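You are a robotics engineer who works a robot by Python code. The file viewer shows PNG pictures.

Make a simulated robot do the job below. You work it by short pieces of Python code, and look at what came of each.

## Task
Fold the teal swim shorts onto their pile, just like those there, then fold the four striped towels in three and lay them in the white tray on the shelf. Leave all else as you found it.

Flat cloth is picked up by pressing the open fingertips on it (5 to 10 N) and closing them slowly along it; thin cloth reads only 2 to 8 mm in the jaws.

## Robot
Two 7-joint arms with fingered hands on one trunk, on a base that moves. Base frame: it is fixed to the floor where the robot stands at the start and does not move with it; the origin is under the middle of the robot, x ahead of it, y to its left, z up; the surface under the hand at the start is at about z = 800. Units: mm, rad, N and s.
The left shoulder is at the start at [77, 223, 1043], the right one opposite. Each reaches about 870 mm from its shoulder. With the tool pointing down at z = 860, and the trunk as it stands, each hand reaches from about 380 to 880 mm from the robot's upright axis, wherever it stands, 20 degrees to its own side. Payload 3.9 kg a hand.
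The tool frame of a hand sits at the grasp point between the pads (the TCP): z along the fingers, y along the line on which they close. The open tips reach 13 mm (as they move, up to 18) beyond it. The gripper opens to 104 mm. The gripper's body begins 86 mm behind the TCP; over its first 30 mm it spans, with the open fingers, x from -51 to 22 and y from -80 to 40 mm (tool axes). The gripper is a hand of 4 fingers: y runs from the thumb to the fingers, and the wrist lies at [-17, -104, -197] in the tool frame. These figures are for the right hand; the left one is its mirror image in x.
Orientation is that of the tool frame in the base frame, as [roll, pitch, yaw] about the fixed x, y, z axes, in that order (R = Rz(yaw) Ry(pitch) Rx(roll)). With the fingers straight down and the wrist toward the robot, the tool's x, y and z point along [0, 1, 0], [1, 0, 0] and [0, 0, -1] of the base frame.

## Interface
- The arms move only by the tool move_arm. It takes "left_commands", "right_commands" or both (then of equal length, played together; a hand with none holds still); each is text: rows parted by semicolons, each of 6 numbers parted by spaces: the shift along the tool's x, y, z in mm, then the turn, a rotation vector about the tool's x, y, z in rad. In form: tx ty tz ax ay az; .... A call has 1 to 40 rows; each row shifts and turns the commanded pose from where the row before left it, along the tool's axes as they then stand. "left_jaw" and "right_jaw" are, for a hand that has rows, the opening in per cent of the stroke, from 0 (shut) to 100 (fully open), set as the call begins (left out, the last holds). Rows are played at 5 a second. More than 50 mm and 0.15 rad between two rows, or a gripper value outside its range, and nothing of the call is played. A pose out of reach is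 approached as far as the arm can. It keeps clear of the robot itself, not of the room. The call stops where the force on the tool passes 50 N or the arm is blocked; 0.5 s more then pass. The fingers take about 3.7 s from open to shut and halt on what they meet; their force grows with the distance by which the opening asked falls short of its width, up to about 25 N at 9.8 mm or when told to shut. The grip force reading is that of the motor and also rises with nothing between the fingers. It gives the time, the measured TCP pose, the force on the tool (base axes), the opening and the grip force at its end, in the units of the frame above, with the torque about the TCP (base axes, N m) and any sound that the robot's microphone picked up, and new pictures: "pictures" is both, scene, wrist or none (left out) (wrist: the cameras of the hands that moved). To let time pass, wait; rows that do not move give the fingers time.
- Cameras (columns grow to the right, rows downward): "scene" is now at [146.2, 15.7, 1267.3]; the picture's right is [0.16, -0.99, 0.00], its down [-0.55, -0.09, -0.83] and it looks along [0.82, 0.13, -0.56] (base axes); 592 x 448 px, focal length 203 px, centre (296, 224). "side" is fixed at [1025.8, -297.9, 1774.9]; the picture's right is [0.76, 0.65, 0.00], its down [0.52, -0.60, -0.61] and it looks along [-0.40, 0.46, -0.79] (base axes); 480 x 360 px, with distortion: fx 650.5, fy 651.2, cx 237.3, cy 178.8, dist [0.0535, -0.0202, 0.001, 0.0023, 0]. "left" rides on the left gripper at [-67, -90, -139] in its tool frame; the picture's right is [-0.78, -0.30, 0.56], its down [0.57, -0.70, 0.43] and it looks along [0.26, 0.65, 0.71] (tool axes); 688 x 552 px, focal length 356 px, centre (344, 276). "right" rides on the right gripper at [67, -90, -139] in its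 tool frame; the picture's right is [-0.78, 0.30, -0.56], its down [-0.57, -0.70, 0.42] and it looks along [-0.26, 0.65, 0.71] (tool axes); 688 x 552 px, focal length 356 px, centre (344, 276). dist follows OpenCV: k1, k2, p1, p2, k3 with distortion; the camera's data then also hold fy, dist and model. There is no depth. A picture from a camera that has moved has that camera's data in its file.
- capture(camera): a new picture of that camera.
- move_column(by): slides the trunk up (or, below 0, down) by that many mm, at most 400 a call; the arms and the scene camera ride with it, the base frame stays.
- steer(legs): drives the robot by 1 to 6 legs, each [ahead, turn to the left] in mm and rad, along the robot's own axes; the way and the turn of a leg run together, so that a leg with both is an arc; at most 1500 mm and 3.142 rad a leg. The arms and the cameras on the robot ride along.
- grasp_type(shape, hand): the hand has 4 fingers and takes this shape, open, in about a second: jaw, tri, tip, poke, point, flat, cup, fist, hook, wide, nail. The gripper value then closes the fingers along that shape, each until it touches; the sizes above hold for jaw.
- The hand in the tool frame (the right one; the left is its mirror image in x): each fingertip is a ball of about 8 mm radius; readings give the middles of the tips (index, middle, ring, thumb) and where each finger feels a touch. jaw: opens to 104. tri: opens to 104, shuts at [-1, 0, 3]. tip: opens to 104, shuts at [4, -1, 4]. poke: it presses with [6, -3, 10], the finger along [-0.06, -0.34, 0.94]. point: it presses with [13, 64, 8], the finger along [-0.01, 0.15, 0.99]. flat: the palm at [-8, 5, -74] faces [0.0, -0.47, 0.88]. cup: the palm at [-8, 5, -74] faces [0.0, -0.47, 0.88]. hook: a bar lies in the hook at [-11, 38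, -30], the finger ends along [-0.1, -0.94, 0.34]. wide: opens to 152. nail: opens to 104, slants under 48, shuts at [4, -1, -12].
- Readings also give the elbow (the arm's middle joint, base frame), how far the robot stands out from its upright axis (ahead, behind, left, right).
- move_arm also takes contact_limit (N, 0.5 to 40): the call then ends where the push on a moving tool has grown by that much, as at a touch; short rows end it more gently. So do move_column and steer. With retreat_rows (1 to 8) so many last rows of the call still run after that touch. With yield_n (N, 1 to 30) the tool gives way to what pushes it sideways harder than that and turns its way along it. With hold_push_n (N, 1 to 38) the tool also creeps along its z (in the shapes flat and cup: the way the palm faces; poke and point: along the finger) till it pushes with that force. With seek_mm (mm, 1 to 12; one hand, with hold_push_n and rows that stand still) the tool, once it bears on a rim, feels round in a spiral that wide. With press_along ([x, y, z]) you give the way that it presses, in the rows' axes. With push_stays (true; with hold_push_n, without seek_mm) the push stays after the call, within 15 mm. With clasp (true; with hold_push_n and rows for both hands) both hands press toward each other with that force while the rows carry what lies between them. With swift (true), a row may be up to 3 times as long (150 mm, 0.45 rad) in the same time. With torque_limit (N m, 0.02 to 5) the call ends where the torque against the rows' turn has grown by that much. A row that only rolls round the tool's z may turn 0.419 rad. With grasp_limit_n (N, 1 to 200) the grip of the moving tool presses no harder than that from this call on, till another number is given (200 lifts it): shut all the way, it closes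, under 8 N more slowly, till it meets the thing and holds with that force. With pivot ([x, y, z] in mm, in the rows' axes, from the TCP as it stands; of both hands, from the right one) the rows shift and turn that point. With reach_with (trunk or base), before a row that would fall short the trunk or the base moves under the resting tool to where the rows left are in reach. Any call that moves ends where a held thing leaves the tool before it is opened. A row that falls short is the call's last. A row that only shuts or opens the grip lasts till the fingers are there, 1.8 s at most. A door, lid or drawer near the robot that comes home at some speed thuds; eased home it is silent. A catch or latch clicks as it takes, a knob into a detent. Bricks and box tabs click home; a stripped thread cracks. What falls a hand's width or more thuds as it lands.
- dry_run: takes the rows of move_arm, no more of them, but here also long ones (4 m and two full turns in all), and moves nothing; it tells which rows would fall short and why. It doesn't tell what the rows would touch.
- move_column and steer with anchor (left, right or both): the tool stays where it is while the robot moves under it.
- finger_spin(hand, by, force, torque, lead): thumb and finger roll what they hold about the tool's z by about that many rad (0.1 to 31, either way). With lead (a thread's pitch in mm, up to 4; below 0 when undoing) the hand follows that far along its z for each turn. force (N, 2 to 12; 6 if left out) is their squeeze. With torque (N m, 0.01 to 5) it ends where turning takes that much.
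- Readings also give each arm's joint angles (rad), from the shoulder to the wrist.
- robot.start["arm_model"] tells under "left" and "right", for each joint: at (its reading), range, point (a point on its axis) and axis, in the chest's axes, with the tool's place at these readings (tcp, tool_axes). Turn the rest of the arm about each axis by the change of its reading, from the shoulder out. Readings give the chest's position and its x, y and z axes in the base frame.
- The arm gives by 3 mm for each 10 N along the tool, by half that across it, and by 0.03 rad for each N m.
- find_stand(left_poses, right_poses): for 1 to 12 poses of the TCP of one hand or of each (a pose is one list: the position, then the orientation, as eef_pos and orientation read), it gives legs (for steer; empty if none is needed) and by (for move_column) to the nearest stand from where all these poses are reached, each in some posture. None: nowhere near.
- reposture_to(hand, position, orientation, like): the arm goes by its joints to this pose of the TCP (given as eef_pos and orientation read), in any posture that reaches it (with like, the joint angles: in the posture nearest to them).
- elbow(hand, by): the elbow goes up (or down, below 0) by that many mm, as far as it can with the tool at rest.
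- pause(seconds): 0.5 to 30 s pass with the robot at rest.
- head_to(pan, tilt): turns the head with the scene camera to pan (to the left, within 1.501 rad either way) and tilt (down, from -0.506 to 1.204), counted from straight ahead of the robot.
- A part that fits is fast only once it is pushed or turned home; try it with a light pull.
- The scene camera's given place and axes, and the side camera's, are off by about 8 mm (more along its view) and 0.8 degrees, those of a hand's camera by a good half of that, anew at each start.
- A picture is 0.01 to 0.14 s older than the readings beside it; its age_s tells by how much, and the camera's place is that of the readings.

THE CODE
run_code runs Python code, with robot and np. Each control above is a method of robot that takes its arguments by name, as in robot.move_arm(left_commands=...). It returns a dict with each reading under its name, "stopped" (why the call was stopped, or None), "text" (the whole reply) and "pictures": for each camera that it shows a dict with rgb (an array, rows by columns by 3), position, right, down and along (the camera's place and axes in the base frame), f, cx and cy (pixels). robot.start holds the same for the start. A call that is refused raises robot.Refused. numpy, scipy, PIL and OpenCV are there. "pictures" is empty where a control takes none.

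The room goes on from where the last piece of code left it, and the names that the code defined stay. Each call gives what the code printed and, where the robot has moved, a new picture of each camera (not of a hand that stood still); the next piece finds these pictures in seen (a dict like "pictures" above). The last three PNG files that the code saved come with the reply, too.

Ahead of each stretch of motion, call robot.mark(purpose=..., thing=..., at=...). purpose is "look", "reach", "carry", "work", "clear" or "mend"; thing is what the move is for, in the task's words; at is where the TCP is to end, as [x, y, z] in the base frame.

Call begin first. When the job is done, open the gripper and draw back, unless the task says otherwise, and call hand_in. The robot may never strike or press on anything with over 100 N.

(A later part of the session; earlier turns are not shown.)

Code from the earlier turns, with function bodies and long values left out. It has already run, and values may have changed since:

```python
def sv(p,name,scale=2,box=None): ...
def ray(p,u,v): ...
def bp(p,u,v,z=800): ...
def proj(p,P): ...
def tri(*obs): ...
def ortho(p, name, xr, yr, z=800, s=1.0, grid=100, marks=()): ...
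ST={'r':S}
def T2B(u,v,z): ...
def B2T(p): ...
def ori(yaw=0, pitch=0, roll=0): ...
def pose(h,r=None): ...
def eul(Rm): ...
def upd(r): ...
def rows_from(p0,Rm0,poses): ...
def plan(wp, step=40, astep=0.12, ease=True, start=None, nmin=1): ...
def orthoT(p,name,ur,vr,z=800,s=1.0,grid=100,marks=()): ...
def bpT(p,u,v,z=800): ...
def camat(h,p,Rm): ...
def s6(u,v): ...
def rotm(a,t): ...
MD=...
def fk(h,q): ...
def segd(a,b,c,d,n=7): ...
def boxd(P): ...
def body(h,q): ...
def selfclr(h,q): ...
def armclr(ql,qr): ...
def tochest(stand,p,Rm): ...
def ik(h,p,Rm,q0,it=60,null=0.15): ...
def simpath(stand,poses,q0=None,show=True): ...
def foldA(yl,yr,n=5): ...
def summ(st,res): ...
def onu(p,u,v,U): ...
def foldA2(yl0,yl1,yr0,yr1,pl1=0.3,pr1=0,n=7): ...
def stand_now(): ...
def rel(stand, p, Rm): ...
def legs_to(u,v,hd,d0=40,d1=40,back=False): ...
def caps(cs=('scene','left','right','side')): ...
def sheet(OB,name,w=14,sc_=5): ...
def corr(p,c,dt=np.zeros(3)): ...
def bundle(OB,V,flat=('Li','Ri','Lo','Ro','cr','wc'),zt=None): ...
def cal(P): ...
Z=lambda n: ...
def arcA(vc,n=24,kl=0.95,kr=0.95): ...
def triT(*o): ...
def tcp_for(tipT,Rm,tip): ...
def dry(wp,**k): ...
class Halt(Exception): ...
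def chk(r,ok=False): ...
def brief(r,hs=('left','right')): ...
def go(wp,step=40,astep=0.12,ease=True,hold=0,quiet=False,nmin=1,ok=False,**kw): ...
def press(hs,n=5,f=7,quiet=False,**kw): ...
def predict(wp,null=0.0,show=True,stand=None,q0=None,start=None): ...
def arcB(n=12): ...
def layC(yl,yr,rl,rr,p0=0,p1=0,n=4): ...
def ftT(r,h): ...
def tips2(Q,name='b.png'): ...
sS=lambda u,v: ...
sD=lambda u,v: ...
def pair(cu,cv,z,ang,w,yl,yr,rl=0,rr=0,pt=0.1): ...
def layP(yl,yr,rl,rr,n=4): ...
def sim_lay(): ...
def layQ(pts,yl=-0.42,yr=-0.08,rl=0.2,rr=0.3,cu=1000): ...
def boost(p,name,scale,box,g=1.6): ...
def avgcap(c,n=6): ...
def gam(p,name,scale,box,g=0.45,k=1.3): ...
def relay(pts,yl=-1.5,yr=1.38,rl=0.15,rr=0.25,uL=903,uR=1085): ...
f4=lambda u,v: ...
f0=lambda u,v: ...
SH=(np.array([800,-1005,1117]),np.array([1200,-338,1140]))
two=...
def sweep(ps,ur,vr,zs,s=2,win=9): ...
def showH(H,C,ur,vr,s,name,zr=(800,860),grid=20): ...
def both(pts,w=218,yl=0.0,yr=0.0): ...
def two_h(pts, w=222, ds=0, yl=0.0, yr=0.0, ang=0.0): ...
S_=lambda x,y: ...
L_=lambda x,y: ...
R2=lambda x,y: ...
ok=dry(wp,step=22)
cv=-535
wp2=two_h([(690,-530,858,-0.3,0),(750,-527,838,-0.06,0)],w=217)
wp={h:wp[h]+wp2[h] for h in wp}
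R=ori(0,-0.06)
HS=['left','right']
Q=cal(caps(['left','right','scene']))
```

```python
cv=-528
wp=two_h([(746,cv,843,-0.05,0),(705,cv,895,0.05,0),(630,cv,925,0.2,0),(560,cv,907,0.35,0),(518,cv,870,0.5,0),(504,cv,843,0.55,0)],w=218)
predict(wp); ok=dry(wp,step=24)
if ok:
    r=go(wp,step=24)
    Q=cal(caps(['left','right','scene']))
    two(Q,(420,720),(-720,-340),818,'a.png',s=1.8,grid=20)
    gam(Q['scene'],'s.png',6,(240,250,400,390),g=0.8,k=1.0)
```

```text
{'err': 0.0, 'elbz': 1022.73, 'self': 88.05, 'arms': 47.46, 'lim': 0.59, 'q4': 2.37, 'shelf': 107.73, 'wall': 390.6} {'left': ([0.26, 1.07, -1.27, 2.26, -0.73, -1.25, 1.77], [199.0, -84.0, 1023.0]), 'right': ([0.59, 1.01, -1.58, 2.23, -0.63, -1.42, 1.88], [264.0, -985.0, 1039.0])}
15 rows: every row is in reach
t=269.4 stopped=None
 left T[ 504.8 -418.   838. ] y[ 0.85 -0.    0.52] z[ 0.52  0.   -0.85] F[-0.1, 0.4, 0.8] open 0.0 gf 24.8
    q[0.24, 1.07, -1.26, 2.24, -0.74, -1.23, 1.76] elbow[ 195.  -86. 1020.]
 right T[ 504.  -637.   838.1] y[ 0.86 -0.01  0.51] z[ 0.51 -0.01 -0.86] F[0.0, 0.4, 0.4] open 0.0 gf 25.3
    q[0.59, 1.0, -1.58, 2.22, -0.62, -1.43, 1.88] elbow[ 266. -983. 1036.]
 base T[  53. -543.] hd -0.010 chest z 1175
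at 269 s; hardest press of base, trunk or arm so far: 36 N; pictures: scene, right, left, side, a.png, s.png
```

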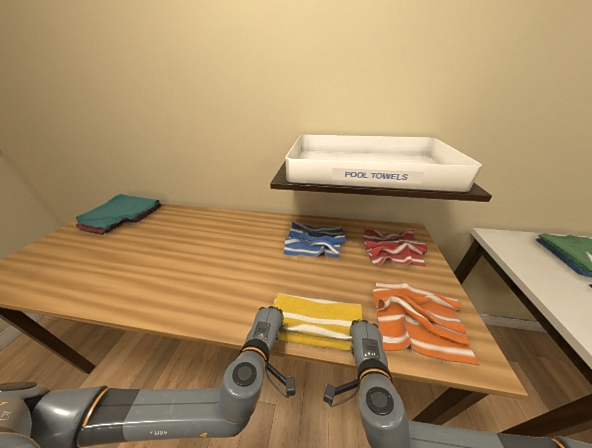

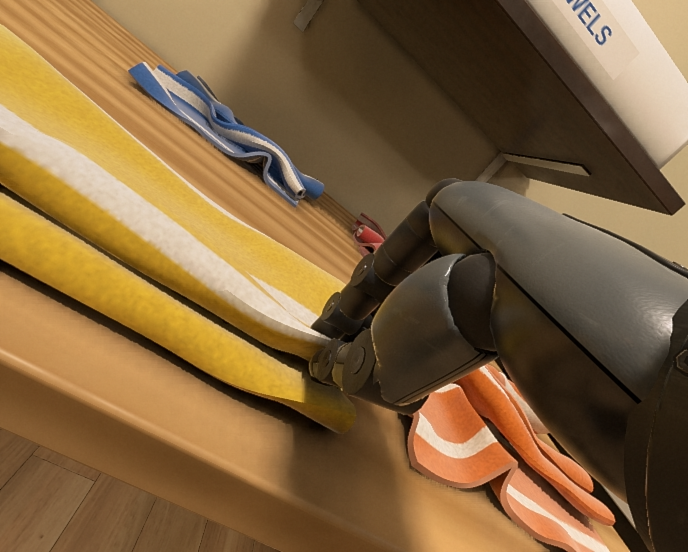

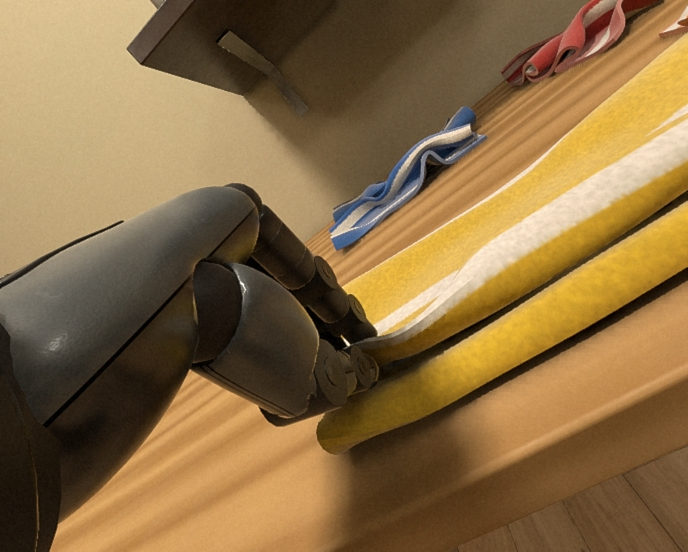

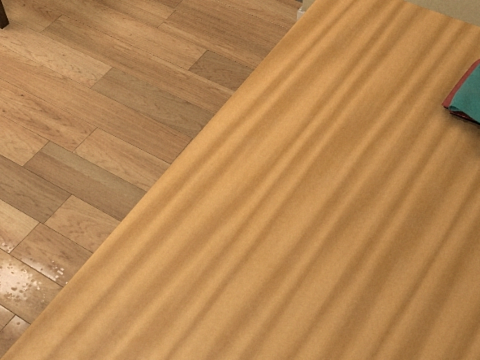

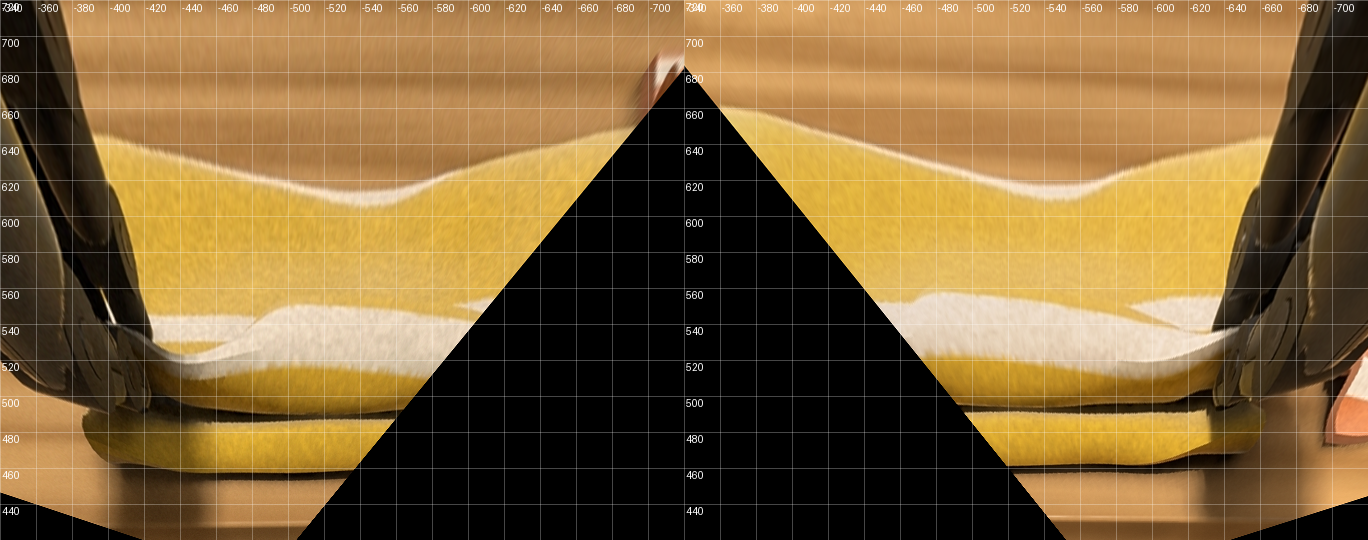

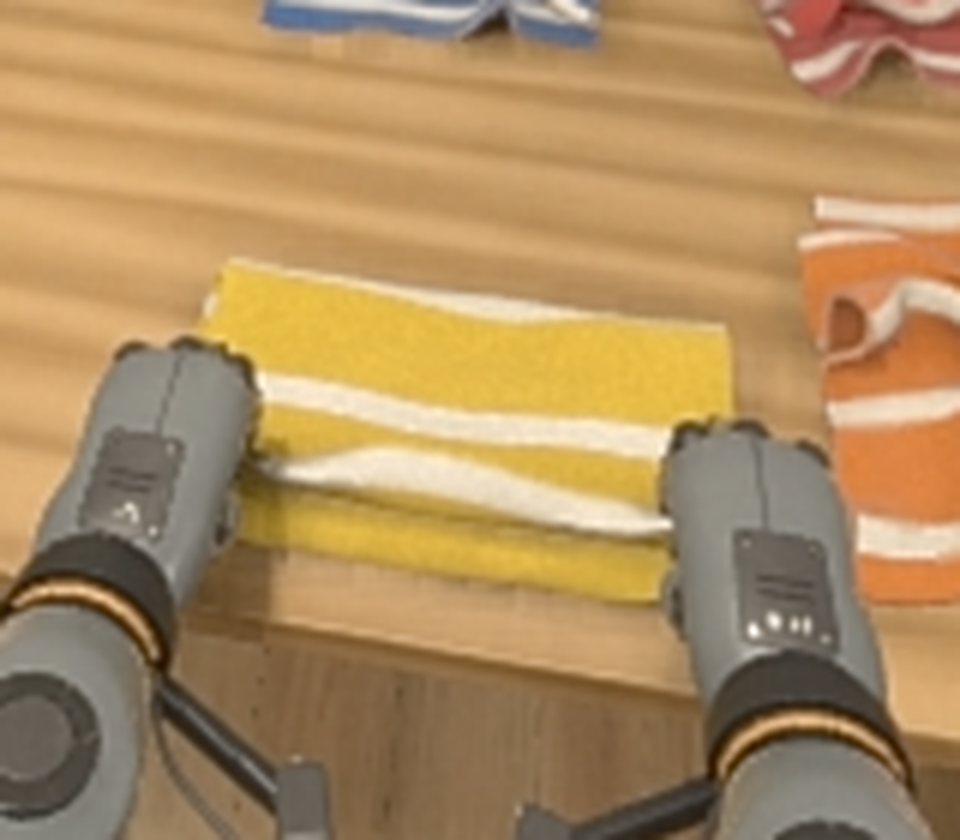

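```python
robot.mark(purpose='clear',thing='yellow striped towel',at=T2B(478,cv,870).tolist())
r=go(two_h([(504,cv,842,0.5,0)],w=218),nmin=3,left_jaw=16,right_jaw=16,quiet=True)
wp=two_h([(490,cv,841,0.38,0),(474,cv,839,0.2,0)],w=218)
predict(wp); ok=dry(wp,step=10)
if ok:
    r=go(wp,step=10,astep=0.08)
    Q=cal(caps(['left','right','scene']))
    gam(Q['scene'],'s.png',6,(240,250,400,390),g=0.8,k=1.0)
```

```text
{'err': 0.0, 'elbz': 1024.68, 'self': 82.79, 'arms': 48.0, 'lim': 0.58, 'q4': 2.44, 'shelf': 363.26, 'wall': 641.72} {'left': ([0.3, 1.11, -1.19, 2.44, -0.23, -1.33, 1.54], [209.0, -79.0, 1035.0]), 'right': ([0.64, 1.06, -1.49, 2.41, -0.16, -1.43, 1.72], [269.0, -992.0, 1057.0])}
5 rows: every row is in reach
t=272.0 stopped=stopped in row 4 (left hand): the held thing left the tool; the commanded pose is now the measured one
 left T[ 479.8 -418.8  839.9] y[ 0.96 -0.    0.26] z[ 0.26 -0.   -0.96] F[0.4, 0.6, 0.6] open 17.4 gf 0.0
    q[0.29, 1.11, -1.22, 2.41, -0.32, -1.31, 1.58] elbow[ 206.  -79. 1034.]
 right T[ 480.4 -637.3  840.1] y[0.96 0.   0.27] z[ 0.27 -0.01 -0.96] F[0.2, 0.3, 0.1] open 15.0 gf 0.1
    q[0.63, 1.05, -1.51, 2.38, -0.26, -1.44, 1.74] elbow[ 270. -991. 1053.]
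 base T[  53. -543.] hd -0.010 chest z 1174
   stopped in row 4 (left hand) : the held thing left the tool; the commanded pose is now the measured one
Traceback (most recent call last):
  File "code109", line 6, in <module>
    r=go(wp,step=10,astep=0.08)
  File "code30", line 23, in go
    r=chk(robot.move_arm(**args,**kw),ok or 'contact_limit' in kw)
  File "code30", line 6, in chk
    brief(r); raise Halt(r['stopped'])
              ^^^^^^^^^^^^^^^^^^^^^^^^
Halt: stopped in row 4 (left hand): the held thing left the tool; the commanded pose is now the measured one
at 272 s; hardest press of base, trunk or arm so far: 36 N; pictures: scene, right, left, side
```

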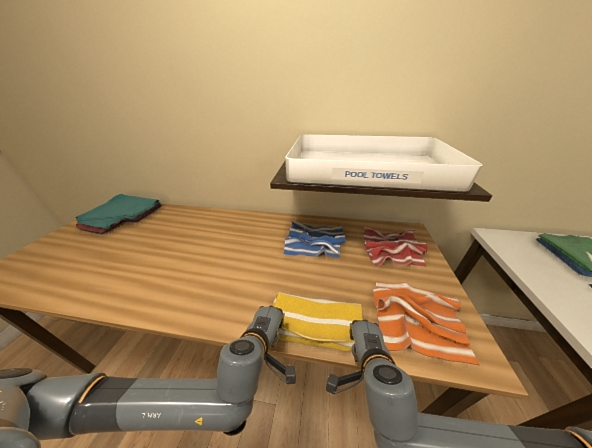

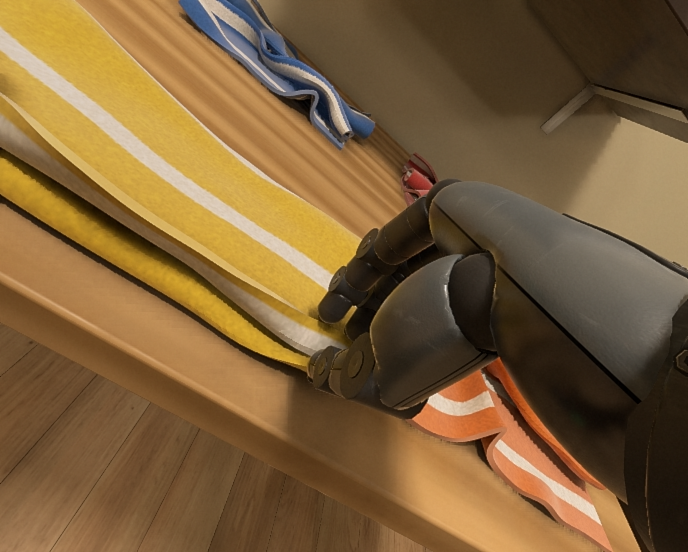

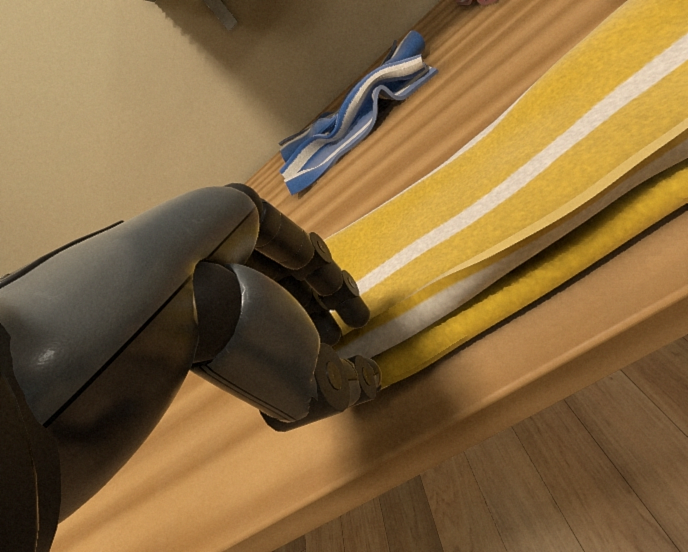

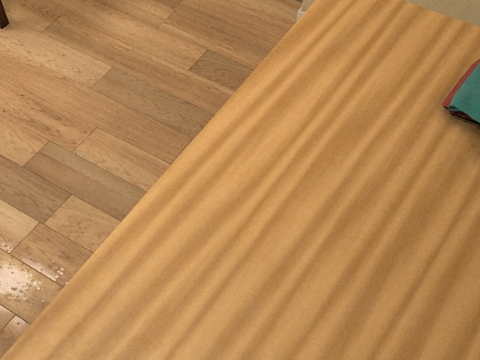

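```python
Q=cal({c:avgcap(c,4) for c in ['left','right','scene']})
gam(Q['scene'],'s.png',7,(250,275,390,375),g=0.8,k=1.0)
gam(Q['left'],'l.png',4,(290,190,620,440),g=0.6,k=1.0)
gam(Q['right'],'r.png',4,(70,170,400,420),g=0.6,k=1.0)
```

```text
at 272 s; hardest press of base, trunk or arm so far: 36 N; pictures: s.png, l.png, r.png
```

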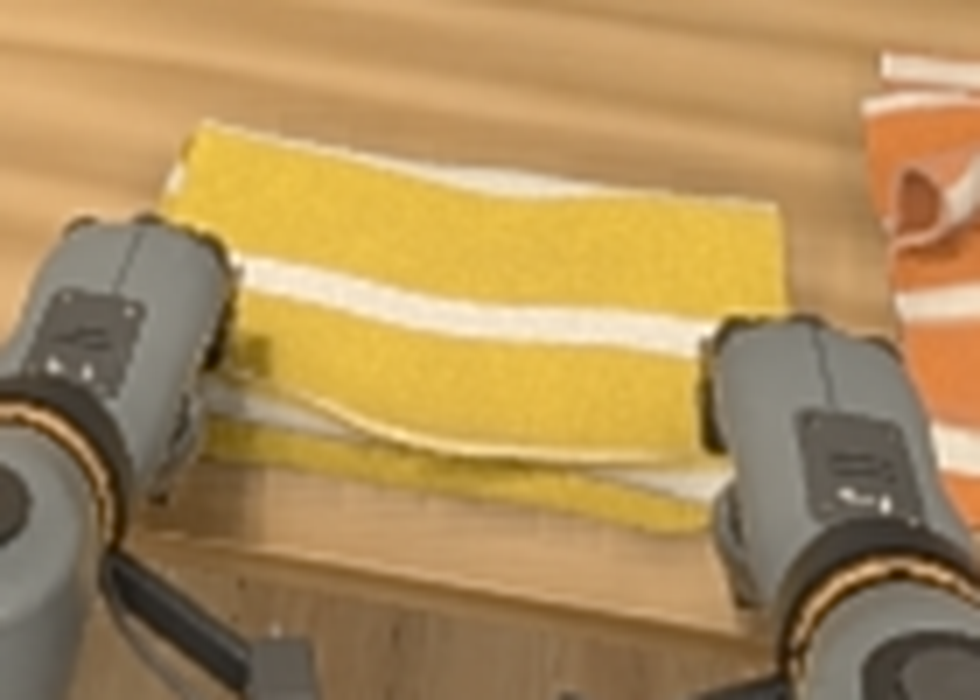

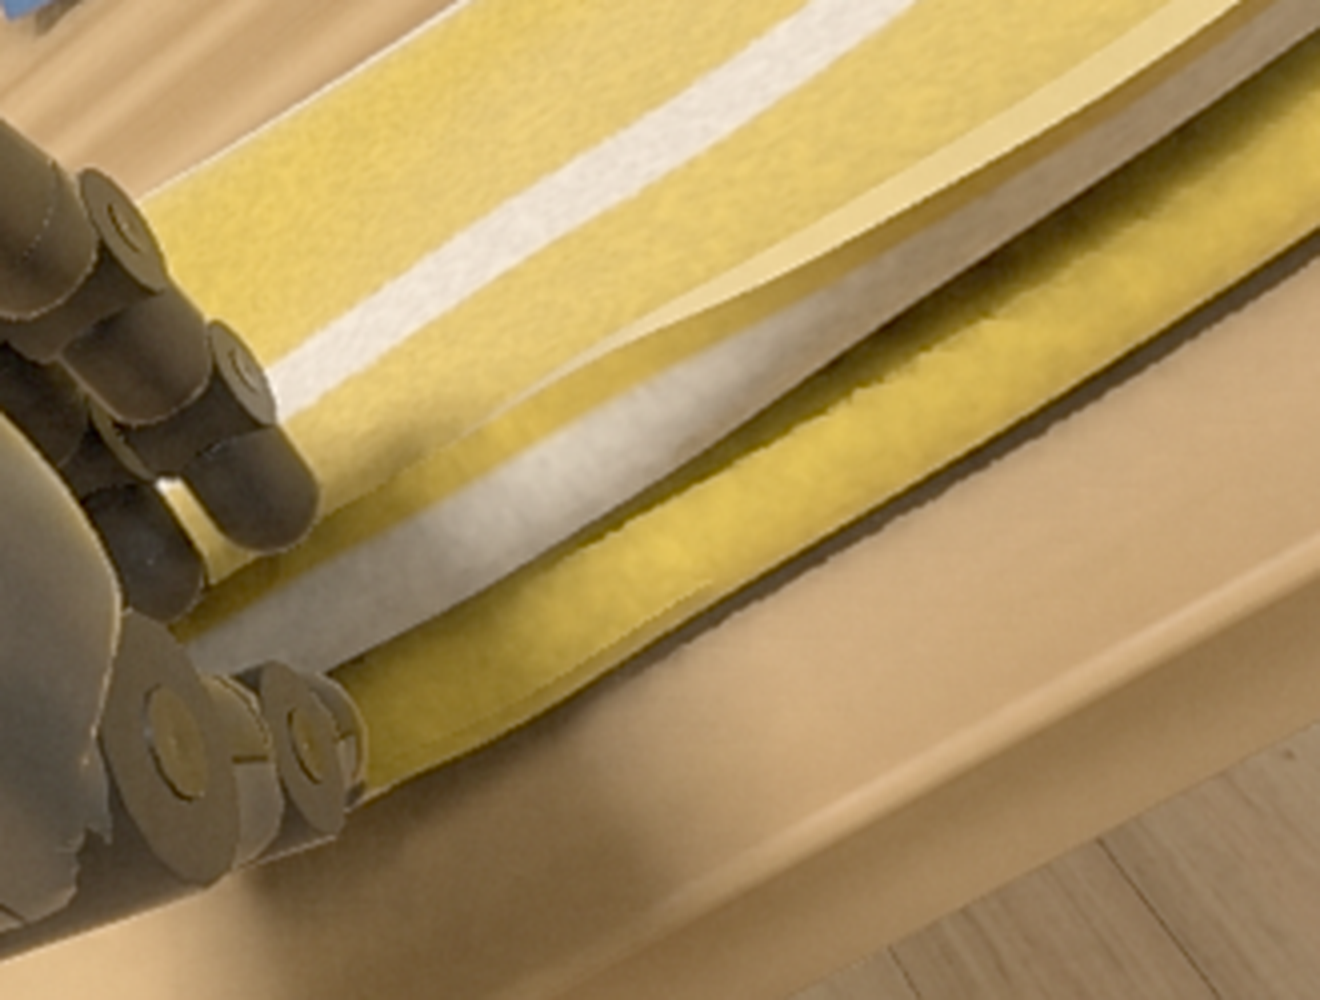

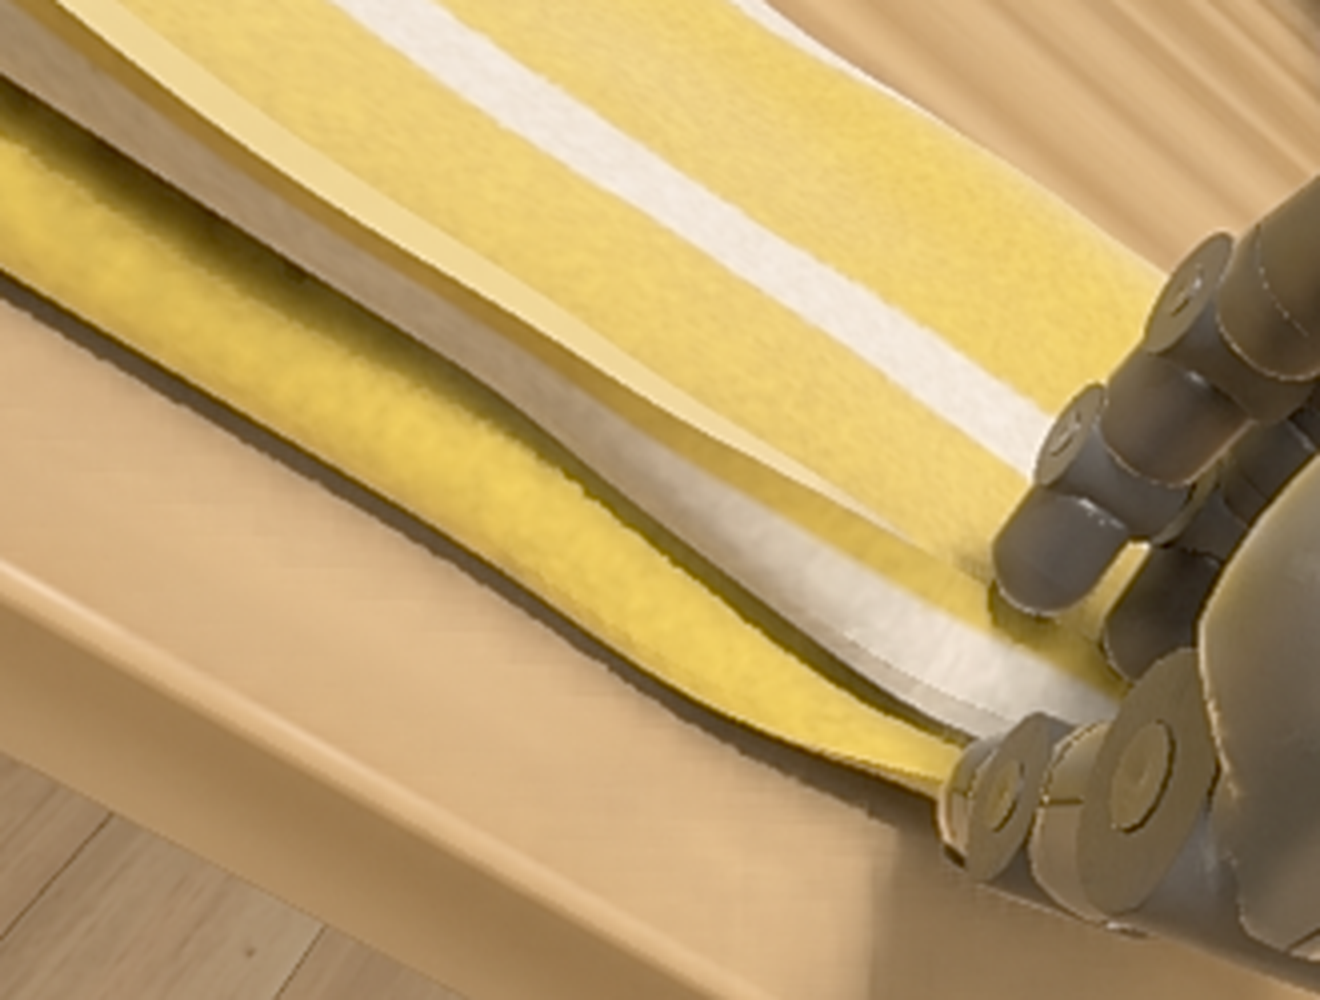

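```python
print(SH)
def ends(pts,w=232,ang=0.0):
    # pts: (u,v,z,pitch[,w]) ; hands at both short ends, thumbs outside
    L=[];R_=[]
    for p in pts:
        u,v,z,pt=p[:4]; ww=p[4] if len(p)>4 else w
        e=np.array([-np.sin(ang),np.cos(ang),0])*ww/2; c=np.array([u,v,z],float)
        L.append((T2B(*(c+e)),ori(ang-np.pi/2,pt))); R_.append((T2B(*(c-e)),ori(ang+np.pi/2,pt)))
    return {'left':L,'right':R_}
def cat(*W): return {h:sum([w[h] for w in W],[]) for h in W[0]}
a=two_h([(490,cv,872,0.15,0)],w=225,yl=-0.15,yr=0.15)
b=ends([(546,-526,850,0.25,234)])
wp=cat(a,b); w,q=predict(wp); dry(wp)
wp2=cat(wp,ends([(546,-526,818,0.25),(546,-526,900,0.25),(560,-535,1050,0.25),(570,-543,1140,0.25)])); w,q=predict(wp2); dry(wp2)
TR=np.array([[803,-1000,1119],[1175,-341,1221]],float)
for cz in (1275,1345,1400):
    st=[400,-668,0,cz]; s0=ends([(917,-668,1310,0.25)]); s0={h:s0[h][0] for h in s0}
    SH0=SH; SH=TR
    w,q2=predict(ends([(1000,-668,1300,0.25),(1070,-668,1260,0.25),(1070,-668,1165,0.25)]),stand=st,q0=q,start=s0); SH=SH0
    for h in q2: print([(np.round(a_+[400,-668,cz]).tolist(),r_) for a_,b_,r_ in body(h,q2[h])])
```

```text
(array([  800, -1005,  1117]), array([1200, -338, 1140]))
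{'err': 17.1, 'elbz': 1048.61, 'self': 91.76, 'arms': 61.12, 'lim': 0.03, 'q4': 2.48, 'shelf': 200.39, 'wall': 562.12} {'left': ([1.0, 1.3, -1.26, 1.88, 2.34, -0.76, -1.27], [300.0, -81.0, 1165.0]), 'right': ([1.81, 1.0, -2.54, 1.83, 0.61, 0.62, 0.63], [371.0, -918.0, 1280.0])}
15 rows: every row is in reach
{'err': 17.06, 'elbz': 1048.55, 'self': 91.72, 'arms': 61.07, 'lim': 0.03, 'q4': 2.48, 'shelf': 172.46, 'wall': 538.12} {'left': ([1.43, 1.43, -1.02, 1.85, 2.5, -1.14, -0.84], [295.0, -87.0, 1260.0]), 'right': ([2.37, 1.26, -2.54, 1.73, 0.13, 1.02, 1.43], [275.0, -943.0, 1382.0])}
25 rows: every row is in reach
{'err': 0.0, 'elbz': 1313.75, 'self': 117.49, 'arms': 162.0, 'lim': 0.04, 'q4': 1.65, 'shelf': -43.0, 'wall': 38.12} {'left': ([1.44, 0.88, -1.08, 1.04, 2.33, -1.34, -1.14], [747.0, -315.0, 1314.0]), 'right': ([1.89, 0.8, -2.44, 0.95, 0.38, 1.26, 1.29], [747.0, -981.0, 1395.0])}
[([562.0, -402.0, 1297.0], 55), ([747.0, -315.0, 1314.0], 50), ([1087.0, -402.0, 1330.0], 42), ([1083.0, -513.0, 1238.0], 35), ([1003.0, -430.0, 1277.0], 18)]
[([562.0, -916.0, 1336.0], 55), ([747.0, -981.0, 1395.0], 50), ([1087.0, -934.0, 1330.0], 42), ([1083.0, -823.0, 1238.0], 35), ([1003.0, -906.0, 1277.0], 18)]
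{'err': 0.0, 'elbz': 1354.91, 'self': 124.25, 'arms': 162.0, 'lim': 0.04, 'q4': 1.76, 'shelf': -43.0, 'wall': 38.12} {'left': ([1.35, 0.85, -1.11, 1.04, 2.33, -1.26, -1.22], [747.0, -315.0, 1355.0]), 'right': ([1.77, 0.77, -2.42, 0.96, 0.4, 1.19, 1.2], [756.0, -982.0, 1433.0])}
[([562.0, -402.0, 1358.0], 55), ([747.0, -315.0, 1355.0], 50), ([1087.0, -402.0, 1330.0], 42), ([1083.0, -513.0, 1238.0], 35), ([1003.0, -430.0, 1277.0], 18)]
[([566.0, -917.0, 1395.0], 55), ([756.0, -982.0, 1433.0], 50), ([1087.0, -934.0, 1330.0], 42), ([1083.0, -823.0, 1238.0], 35), ([1003.0, -906.0, 1277.0], 18)]
{'err': 0.0, 'elbz': 1386.14, 'self': 128.41, 'arms': 162.0, 'lim': 0.05, 'q4': 1.81, 'shelf': -43.0, 'wall': 38.12} {'left': ([1.28, 0.79, -1.13, 1.0, 2.32, -1.22, -1.3], [749.0, -322.0, 1386.0]), 'right': ([1.67, 0.72, -2.41, 0.91, 0.43, 1.15, 1.13], [763.0, -978.0, 1455.0])}
[([563.0, -404.0, 1405.0], 55), ([749.0, -322.0, 1386.0], 50), ([1087.0, -402.0, 1330.0], 42), ([1083.0, -513.0, 1238.0], 35), ([1003.0, -430.0, 1277.0], 18)]
[([569.0, -916.0, 1439.0], 55), ([763.0, -978.0, 1455.0], 50), ([1087.0, -934.0, 1330.0], 42), ([1083.0, -823.0, 1238.0], 35), ([1003.0, -906.0, 1277.0], 18)]
at 272 s; hardest press of base, trunk or arm so far: 36 N; pictures: scene, side
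```

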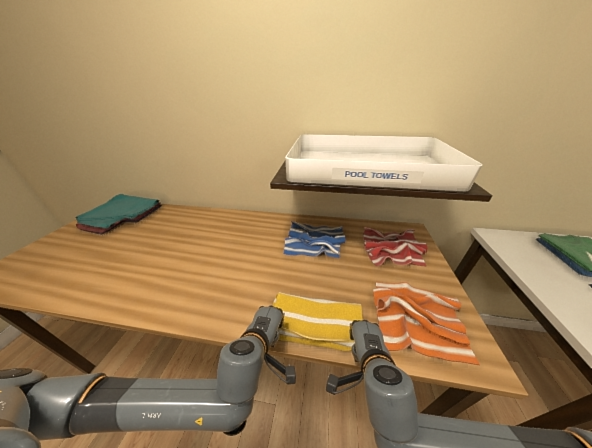

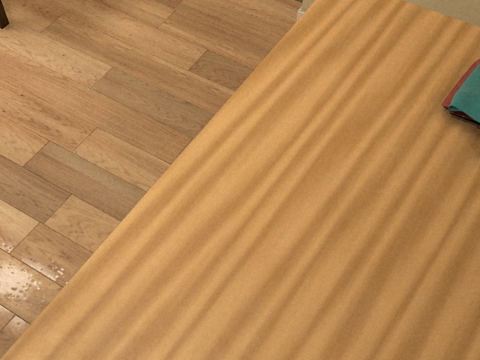

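```python
print(MD['left']['rg'].round(2).tolist()); print(MD['right']['rg'].round(2).tolist())
def trace(wp,stand=None,q0=None,start=None,every=3):
    pl=plan(wp,step=20,astep=0.06,ease=False,start=start); st=stand or stand_now()
    for h in pl:
        q=np.array((q0 or {}).get(h,ST['r'][h+'_joint angles'])); print(h)
        for i,P in enumerate(pl[h]):
            q,e=ik(h,*tochest(st,*P),q,it=25,null=0)
            if i%every==0 or i==len(pl[h])-1: print('  ',q.round(2),round(e,1))
for mid in (0.0,-0.2):
    a=two_h([(500,cv,875,0.1,0)],w=225,yl=-0.1,yr=0.1)
    m=two_h([(546,cv,885,mid,0)],w=234,yl=-0.8,yr=0.8)
    wp=cat(a,m,ends([(546,-526,850,0.18,234)])); predict(wp); trace(wp,every=5)
```

```text
[[-1.15, 2.97], [-0.4, 2.57], [-2.57, 2.57], [0.03, 2.51], [-2.86, 2.86], [-2.01, 2.01], [-3.0, 3.0]]
[[-1.15, 2.97], [-0.4, 2.57], [-2.57, 2.57], [0.03, 2.51], [-2.86, 2.86], [-2.01, 2.01], [-3.0, 3.0]]
{'err': 3.22, 'elbz': 1046.07, 'self': 95.32, 'arms': 56.71, 'lim': 0.61, 'q4': 2.48, 'shelf': 196.55, 'wall': 562.12} {'left': ([0.78, 1.25, -0.99, 1.93, 2.04, -0.86, -1.05], [287.0, -78.0, 1127.0]), 'right': ([1.04, 1.2, -1.28, 1.92, 2.11, -0.72, -1.03], [315.0, -994.0, 1156.0])}
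left
   [ 0.34  1.14 -1.17  2.45 -0.18 -1.3   1.53] 0.0
   [ 0.49  1.27 -1.04  2.46  0.29 -1.12  1.25] 0.0
   [ 0.62  1.35 -1.04  2.38  0.62 -0.87  0.89] 0.0
   [ 0.76  1.38 -1.09  2.3   1.02 -0.73  0.43] 0.0
   [ 0.82  1.4  -1.11  2.22  1.47 -0.61 -0.16] 0.0
   [ 0.8   1.32 -1.04  2.05  1.9  -0.73 -0.77] 0.0
   [ 0.78  1.25 -0.99  1.93  2.04 -0.86 -1.05] 0.0
right
   [ 0.67  1.09 -1.47  2.42 -0.13 -1.4   1.69] 0.0
   [ 0.81  1.23 -1.34  2.43  0.28 -1.14  1.42] 0.0
   [ 0.92  1.3  -1.35  2.35  0.56 -0.85  1.06] 0.0
   [ 1.06  1.32 -1.41  2.28  0.92 -0.66  0.61] 0.0
   [ 1.16  1.34 -1.48  2.21  1.37 -0.49  0.03] 0.0
   [ 1.12  1.27 -1.37  2.05  1.93 -0.58 -0.71] 0.0
   [ 1.04  1.2  -1.28  1.92  2.11 -0.72 -1.03] 0.0
{'err': 3.17, 'elbz': 1046.07, 'self': 95.37, 'arms': 56.72, 'lim': 0.61, 'q4': 2.48, 'shelf': 196.55, 'wall': 562.12} {'left': ([0.69, 1.21, -0.88, 1.93, 1.97, -0.91, -1.02], [280.0, -79.0, 1109.0]), 'right': ([0.94, 1.18, -1.16, 1.93, 2.02, -0.78, -0.98], [307.0, -996.0, 1136.0])}
left
   [ 0.34  1.14 -1.17  2.45 -0.18 -1.3   1.53] 0.0
   [ 0.51  1.25 -1.04  2.46  0.35 -1.17  1.23] 0.0
   [ 0.68  1.28 -1.03  2.36  0.74 -1.04  0.85] 0.0
   [ 0.83  1.25 -1.05  2.23  1.11 -1.04  0.44] 0.0
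   [ 0.8   1.3  -1.02  2.2   1.35 -0.87  0.02] 0.0
   [ 0.75  1.29 -0.96  2.1   1.68 -0.8  -0.5 ] 0.0
   [ 0.69  1.21 -0.88  1.93  1.97 -0.91 -1.02] 0.0
right
   [ 0.67  1.09 -1.47  2.42 -0.13 -1.4   1.69] 0.0
   [ 0.83  1.21 -1.34  2.43  0.35 -1.18  1.4 ] 0.0
   [ 0.98  1.24 -1.33  2.33  0.72 -1.    1.01] 0.0
   [ 1.11  1.21 -1.35  2.21  1.11 -0.94  0.57] 0.0
   [ 1.09  1.25 -1.33  2.18  1.31 -0.76  0.16] 0.0
   [ 1.05  1.26 -1.28  2.1   1.67 -0.67 -0.4 ] 0.0
   [ 0.94  1.18 -1.16  1.93  2.02 -0.78 -0.98] 0.0
at 272 s; hardest press of base, trunk or arm so far: 36 N; pictures: none, as the robot has not moved
```

```python
a=two_h([(492,cv,872,0.12,0)],w=222,yl=-0.05,yr=0.05)
m=two_h([(546,cv,885,-0.15,0)],w=234,yl=-0.8,yr=0.8)
wp=cat(a,m,ends([(546,-526,850,0.2,234)])); predict(wp); ok=dry(wp,astep=0.135)
if ok:
    robot.mark(purpose='reach',thing='folded yellow towel',at=wp['left'][-1][0].tolist())
    r=go(wp,astep=0.135,left_jaw=45,right_jaw=45)
    Q=cal(caps(['left','right','scene']))
    two(Q,(440,660),(-720,-340),815,'a.png',s=1.8,grid=20)
    gam(Q['scene'],'s.png',6,(240,250,400,390),g=0.8,k=1.0)
```

```text
{'err': 7.18, 'elbz': 1044.77, 'self': 94.08, 'arms': 53.59, 'lim': 0.59, 'q4': 2.48, 'shelf': 197.58, 'wall': 562.12} {'left': ([0.68, 1.21, -0.87, 1.92, 2.0, -0.91, -1.05], [278.0, -78.0, 1108.0]), 'right': ([0.94, 1.19, -1.16, 1.92, 2.06, -0.77, -1.02], [307.0, -997.0, 1137.0])}
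15 rows: every row is in reach
t=275.8 stopped=None
 left T[ 546.4 -408.6  850.2] y[ 0.   -0.98  0.2 ] z[-0.   -0.2  -0.98] F[0.4, 0.1, 0.4] open 46.3 gf 0.0
    q[0.69, 1.21, -0.88, 1.92, 2.01, -0.91, -1.05] elbow[ 279.  -78. 1110.]
 right T[ 546.  -642.7  849.7] y[0.   0.98 0.2 ] z[ 0.    0.2  -0.98] F[-0.1, 0.4, -0.1] open 44.7 gf 0.1
    q[0.94, 1.2, -1.17, 1.93, 2.07, -0.75, -1.02] elbow[ 307. -998. 1139.]
 base T[  53. -543.] hd -0.010 chest z 1174
at 276 s; hardest press of base, trunk or arm so far: 36 N; pictures: scene, right, left, side, a.png, s.png
```

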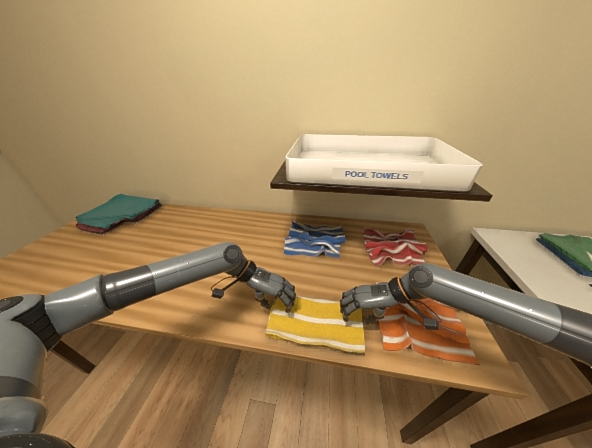

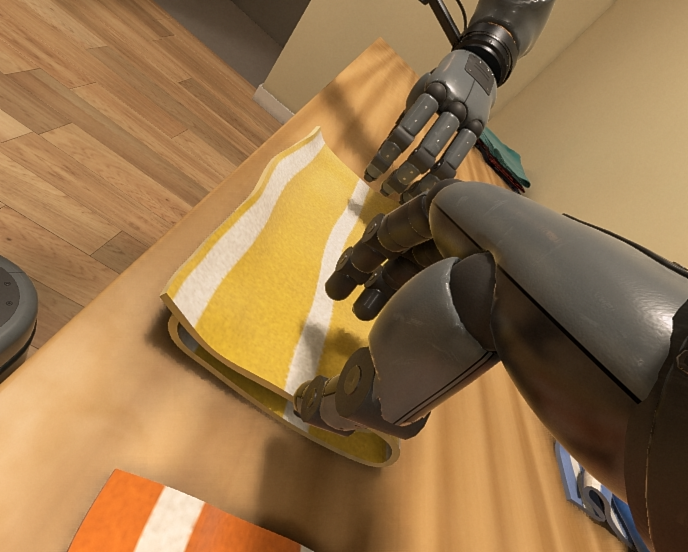

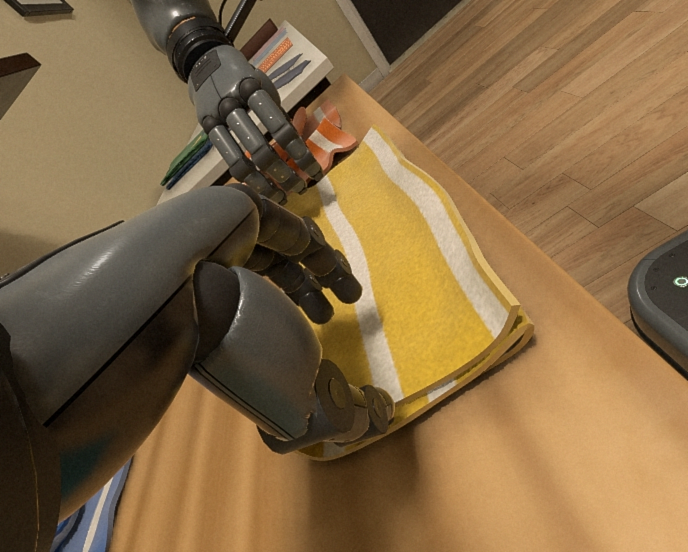

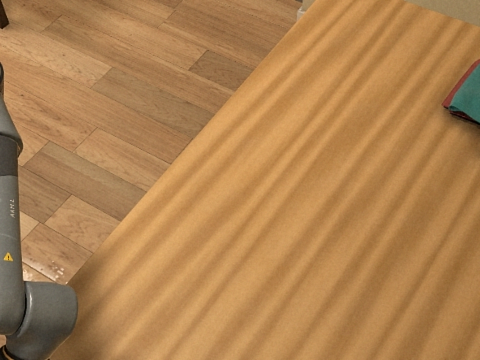

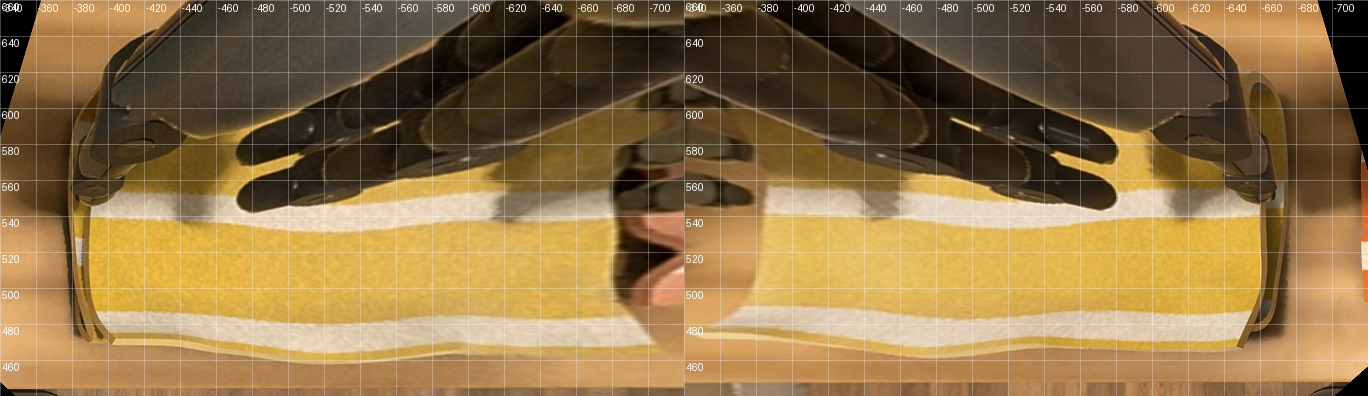

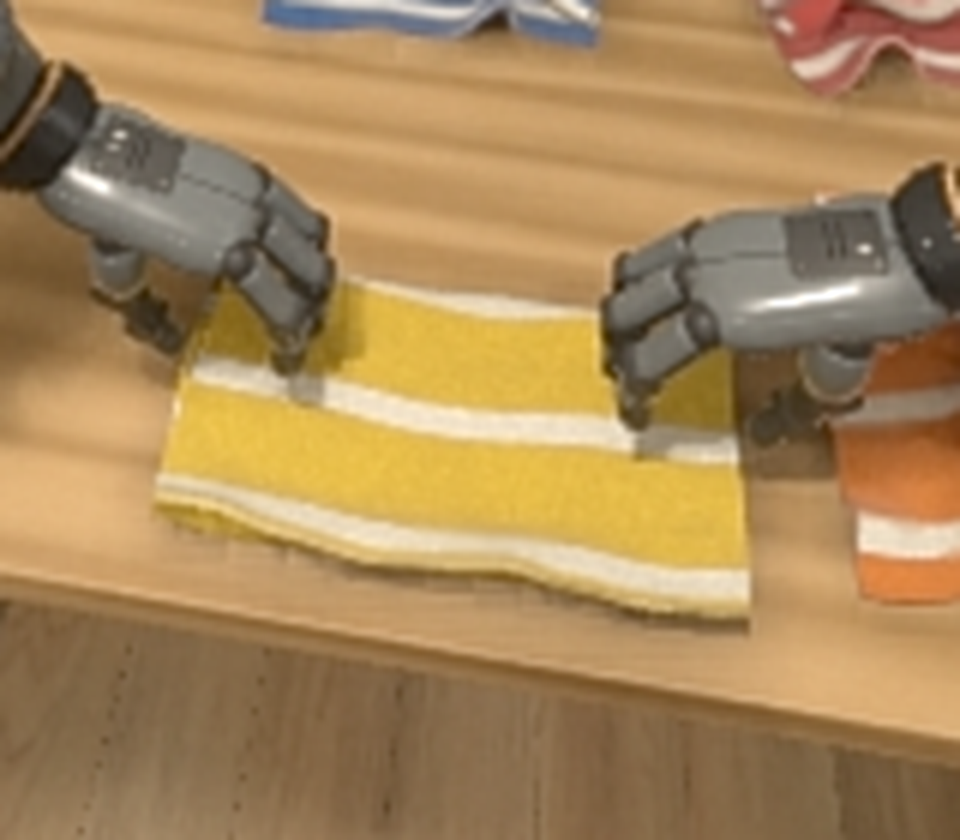

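```python
r=go(ends([(541,-527,828,0.22,241)]),step=12,quiet=True)
r=press(HS,5,7)
robot.mark(purpose='carry',thing='folded yellow towel',at=T2B(1070,-668,1165).tolist())
r=press(HS,8,7,left_jaw=0,right_jaw=0)
Q=cal(caps(['left','right','scene'])); tips2(Q,'b.png')
r=go(ends([(541,-527,890,0.25,238)]),step=20)
Q=cal(caps(['left','right','scene']))
gam(Q['scene'],'s.png',6,(240,240,400,380),g=0.8,k=1.0)
```

```text
t=278.0 stopped=None
 left T[ 540.8 -408.5  821.4] y[ 0.   -0.98  0.21] z[ 0.01 -0.21 -0.98] F[0.4, 1.2, 6.8] open 46.9 gf 0.1
    q[0.64, 1.18, -0.9, 1.9, 1.98, -0.87, -1.11] elbow[ 275.  -81. 1096.]
 right T[ 540.8 -646.4  821.1] y[-0.    0.98  0.21] z[-0.    0.21 -0.98] F[0.5, -0.4, 4.7] open 46.8 gf 0.0
    q[0.89, 1.16, -1.18, 1.89, 2.06, -0.74, -1.09] elbow[ 306. -997. 1123.]
 base T[  53. -543.] hd -0.010 chest z 1174
   left_mean force : [0.47, 0.75, 3.72]
   left_touch : [None, None, None, [-3.5, -36.3, 12.9]]
   right_mean force : [0.33, -0.32, 3.24]
   right_touch : [None, None, None, [3.6, -35.9, 11.9]]
t=282.3 stopped=None
 left T[ 540.4 -411.3  819.7] y[-0.   -0.98  0.22] z[ 0.01 -0.22 -0.98] F[1.2, -3.1, 8.5] open 7.3 gf 24.6
    q[0.64, 1.17, -0.9, 1.89, 1.99, -0.87, -1.12] elbow[ 276.  -82. 1093.]
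 right T[ 540.4 -642.4  820.9] y[-0.01  0.97  0.22] z[ 0.    0.22 -0.97] F[-0.4, 4.1, 8.6] open 2.5 gf 24.8
    q[0.88, 1.15, -1.17, 1.88, 2.07, -0.74, -1.1] elbow[ 306. -995. 1121.]
 base T[  53. -543.] hd -0.010 chest z 1174
   left_mean force : [0.43, -2.85, 7.4]
   right_mean force : [-0.26, 4.22, 8.3]
t=283.8 stopped=None
 left T[ 540.9 -409.5  886. ] y[ 0.   -0.97  0.24] z[-0.01 -0.24 -0.97] F[1.6, -6.4, 0.0] open 6.2 gf 25.3
    q[0.67, 1.26, -0.79, 1.97, 2.08, -0.94, -1.04] elbow[ 269.  -71. 1119.]
 right T[ 541.1 -646.   884.6] y[0.   0.97 0.24] z[-0.01  0.24 -0.97] F[-1.1, 7.3, 0.0] open 2.0 gf 24.8
    q[0.92, 1.25, -1.07, 1.98, 2.14, -0.8, -1.02] elbow[  296. -1008.  1147.]
 base T[  53. -543.] hd -0.010 chest z 1174
at 284 s; hardest press of base, trunk or arm so far: 36 N; pictures: scene, right, left, side, b.png, s.png
```

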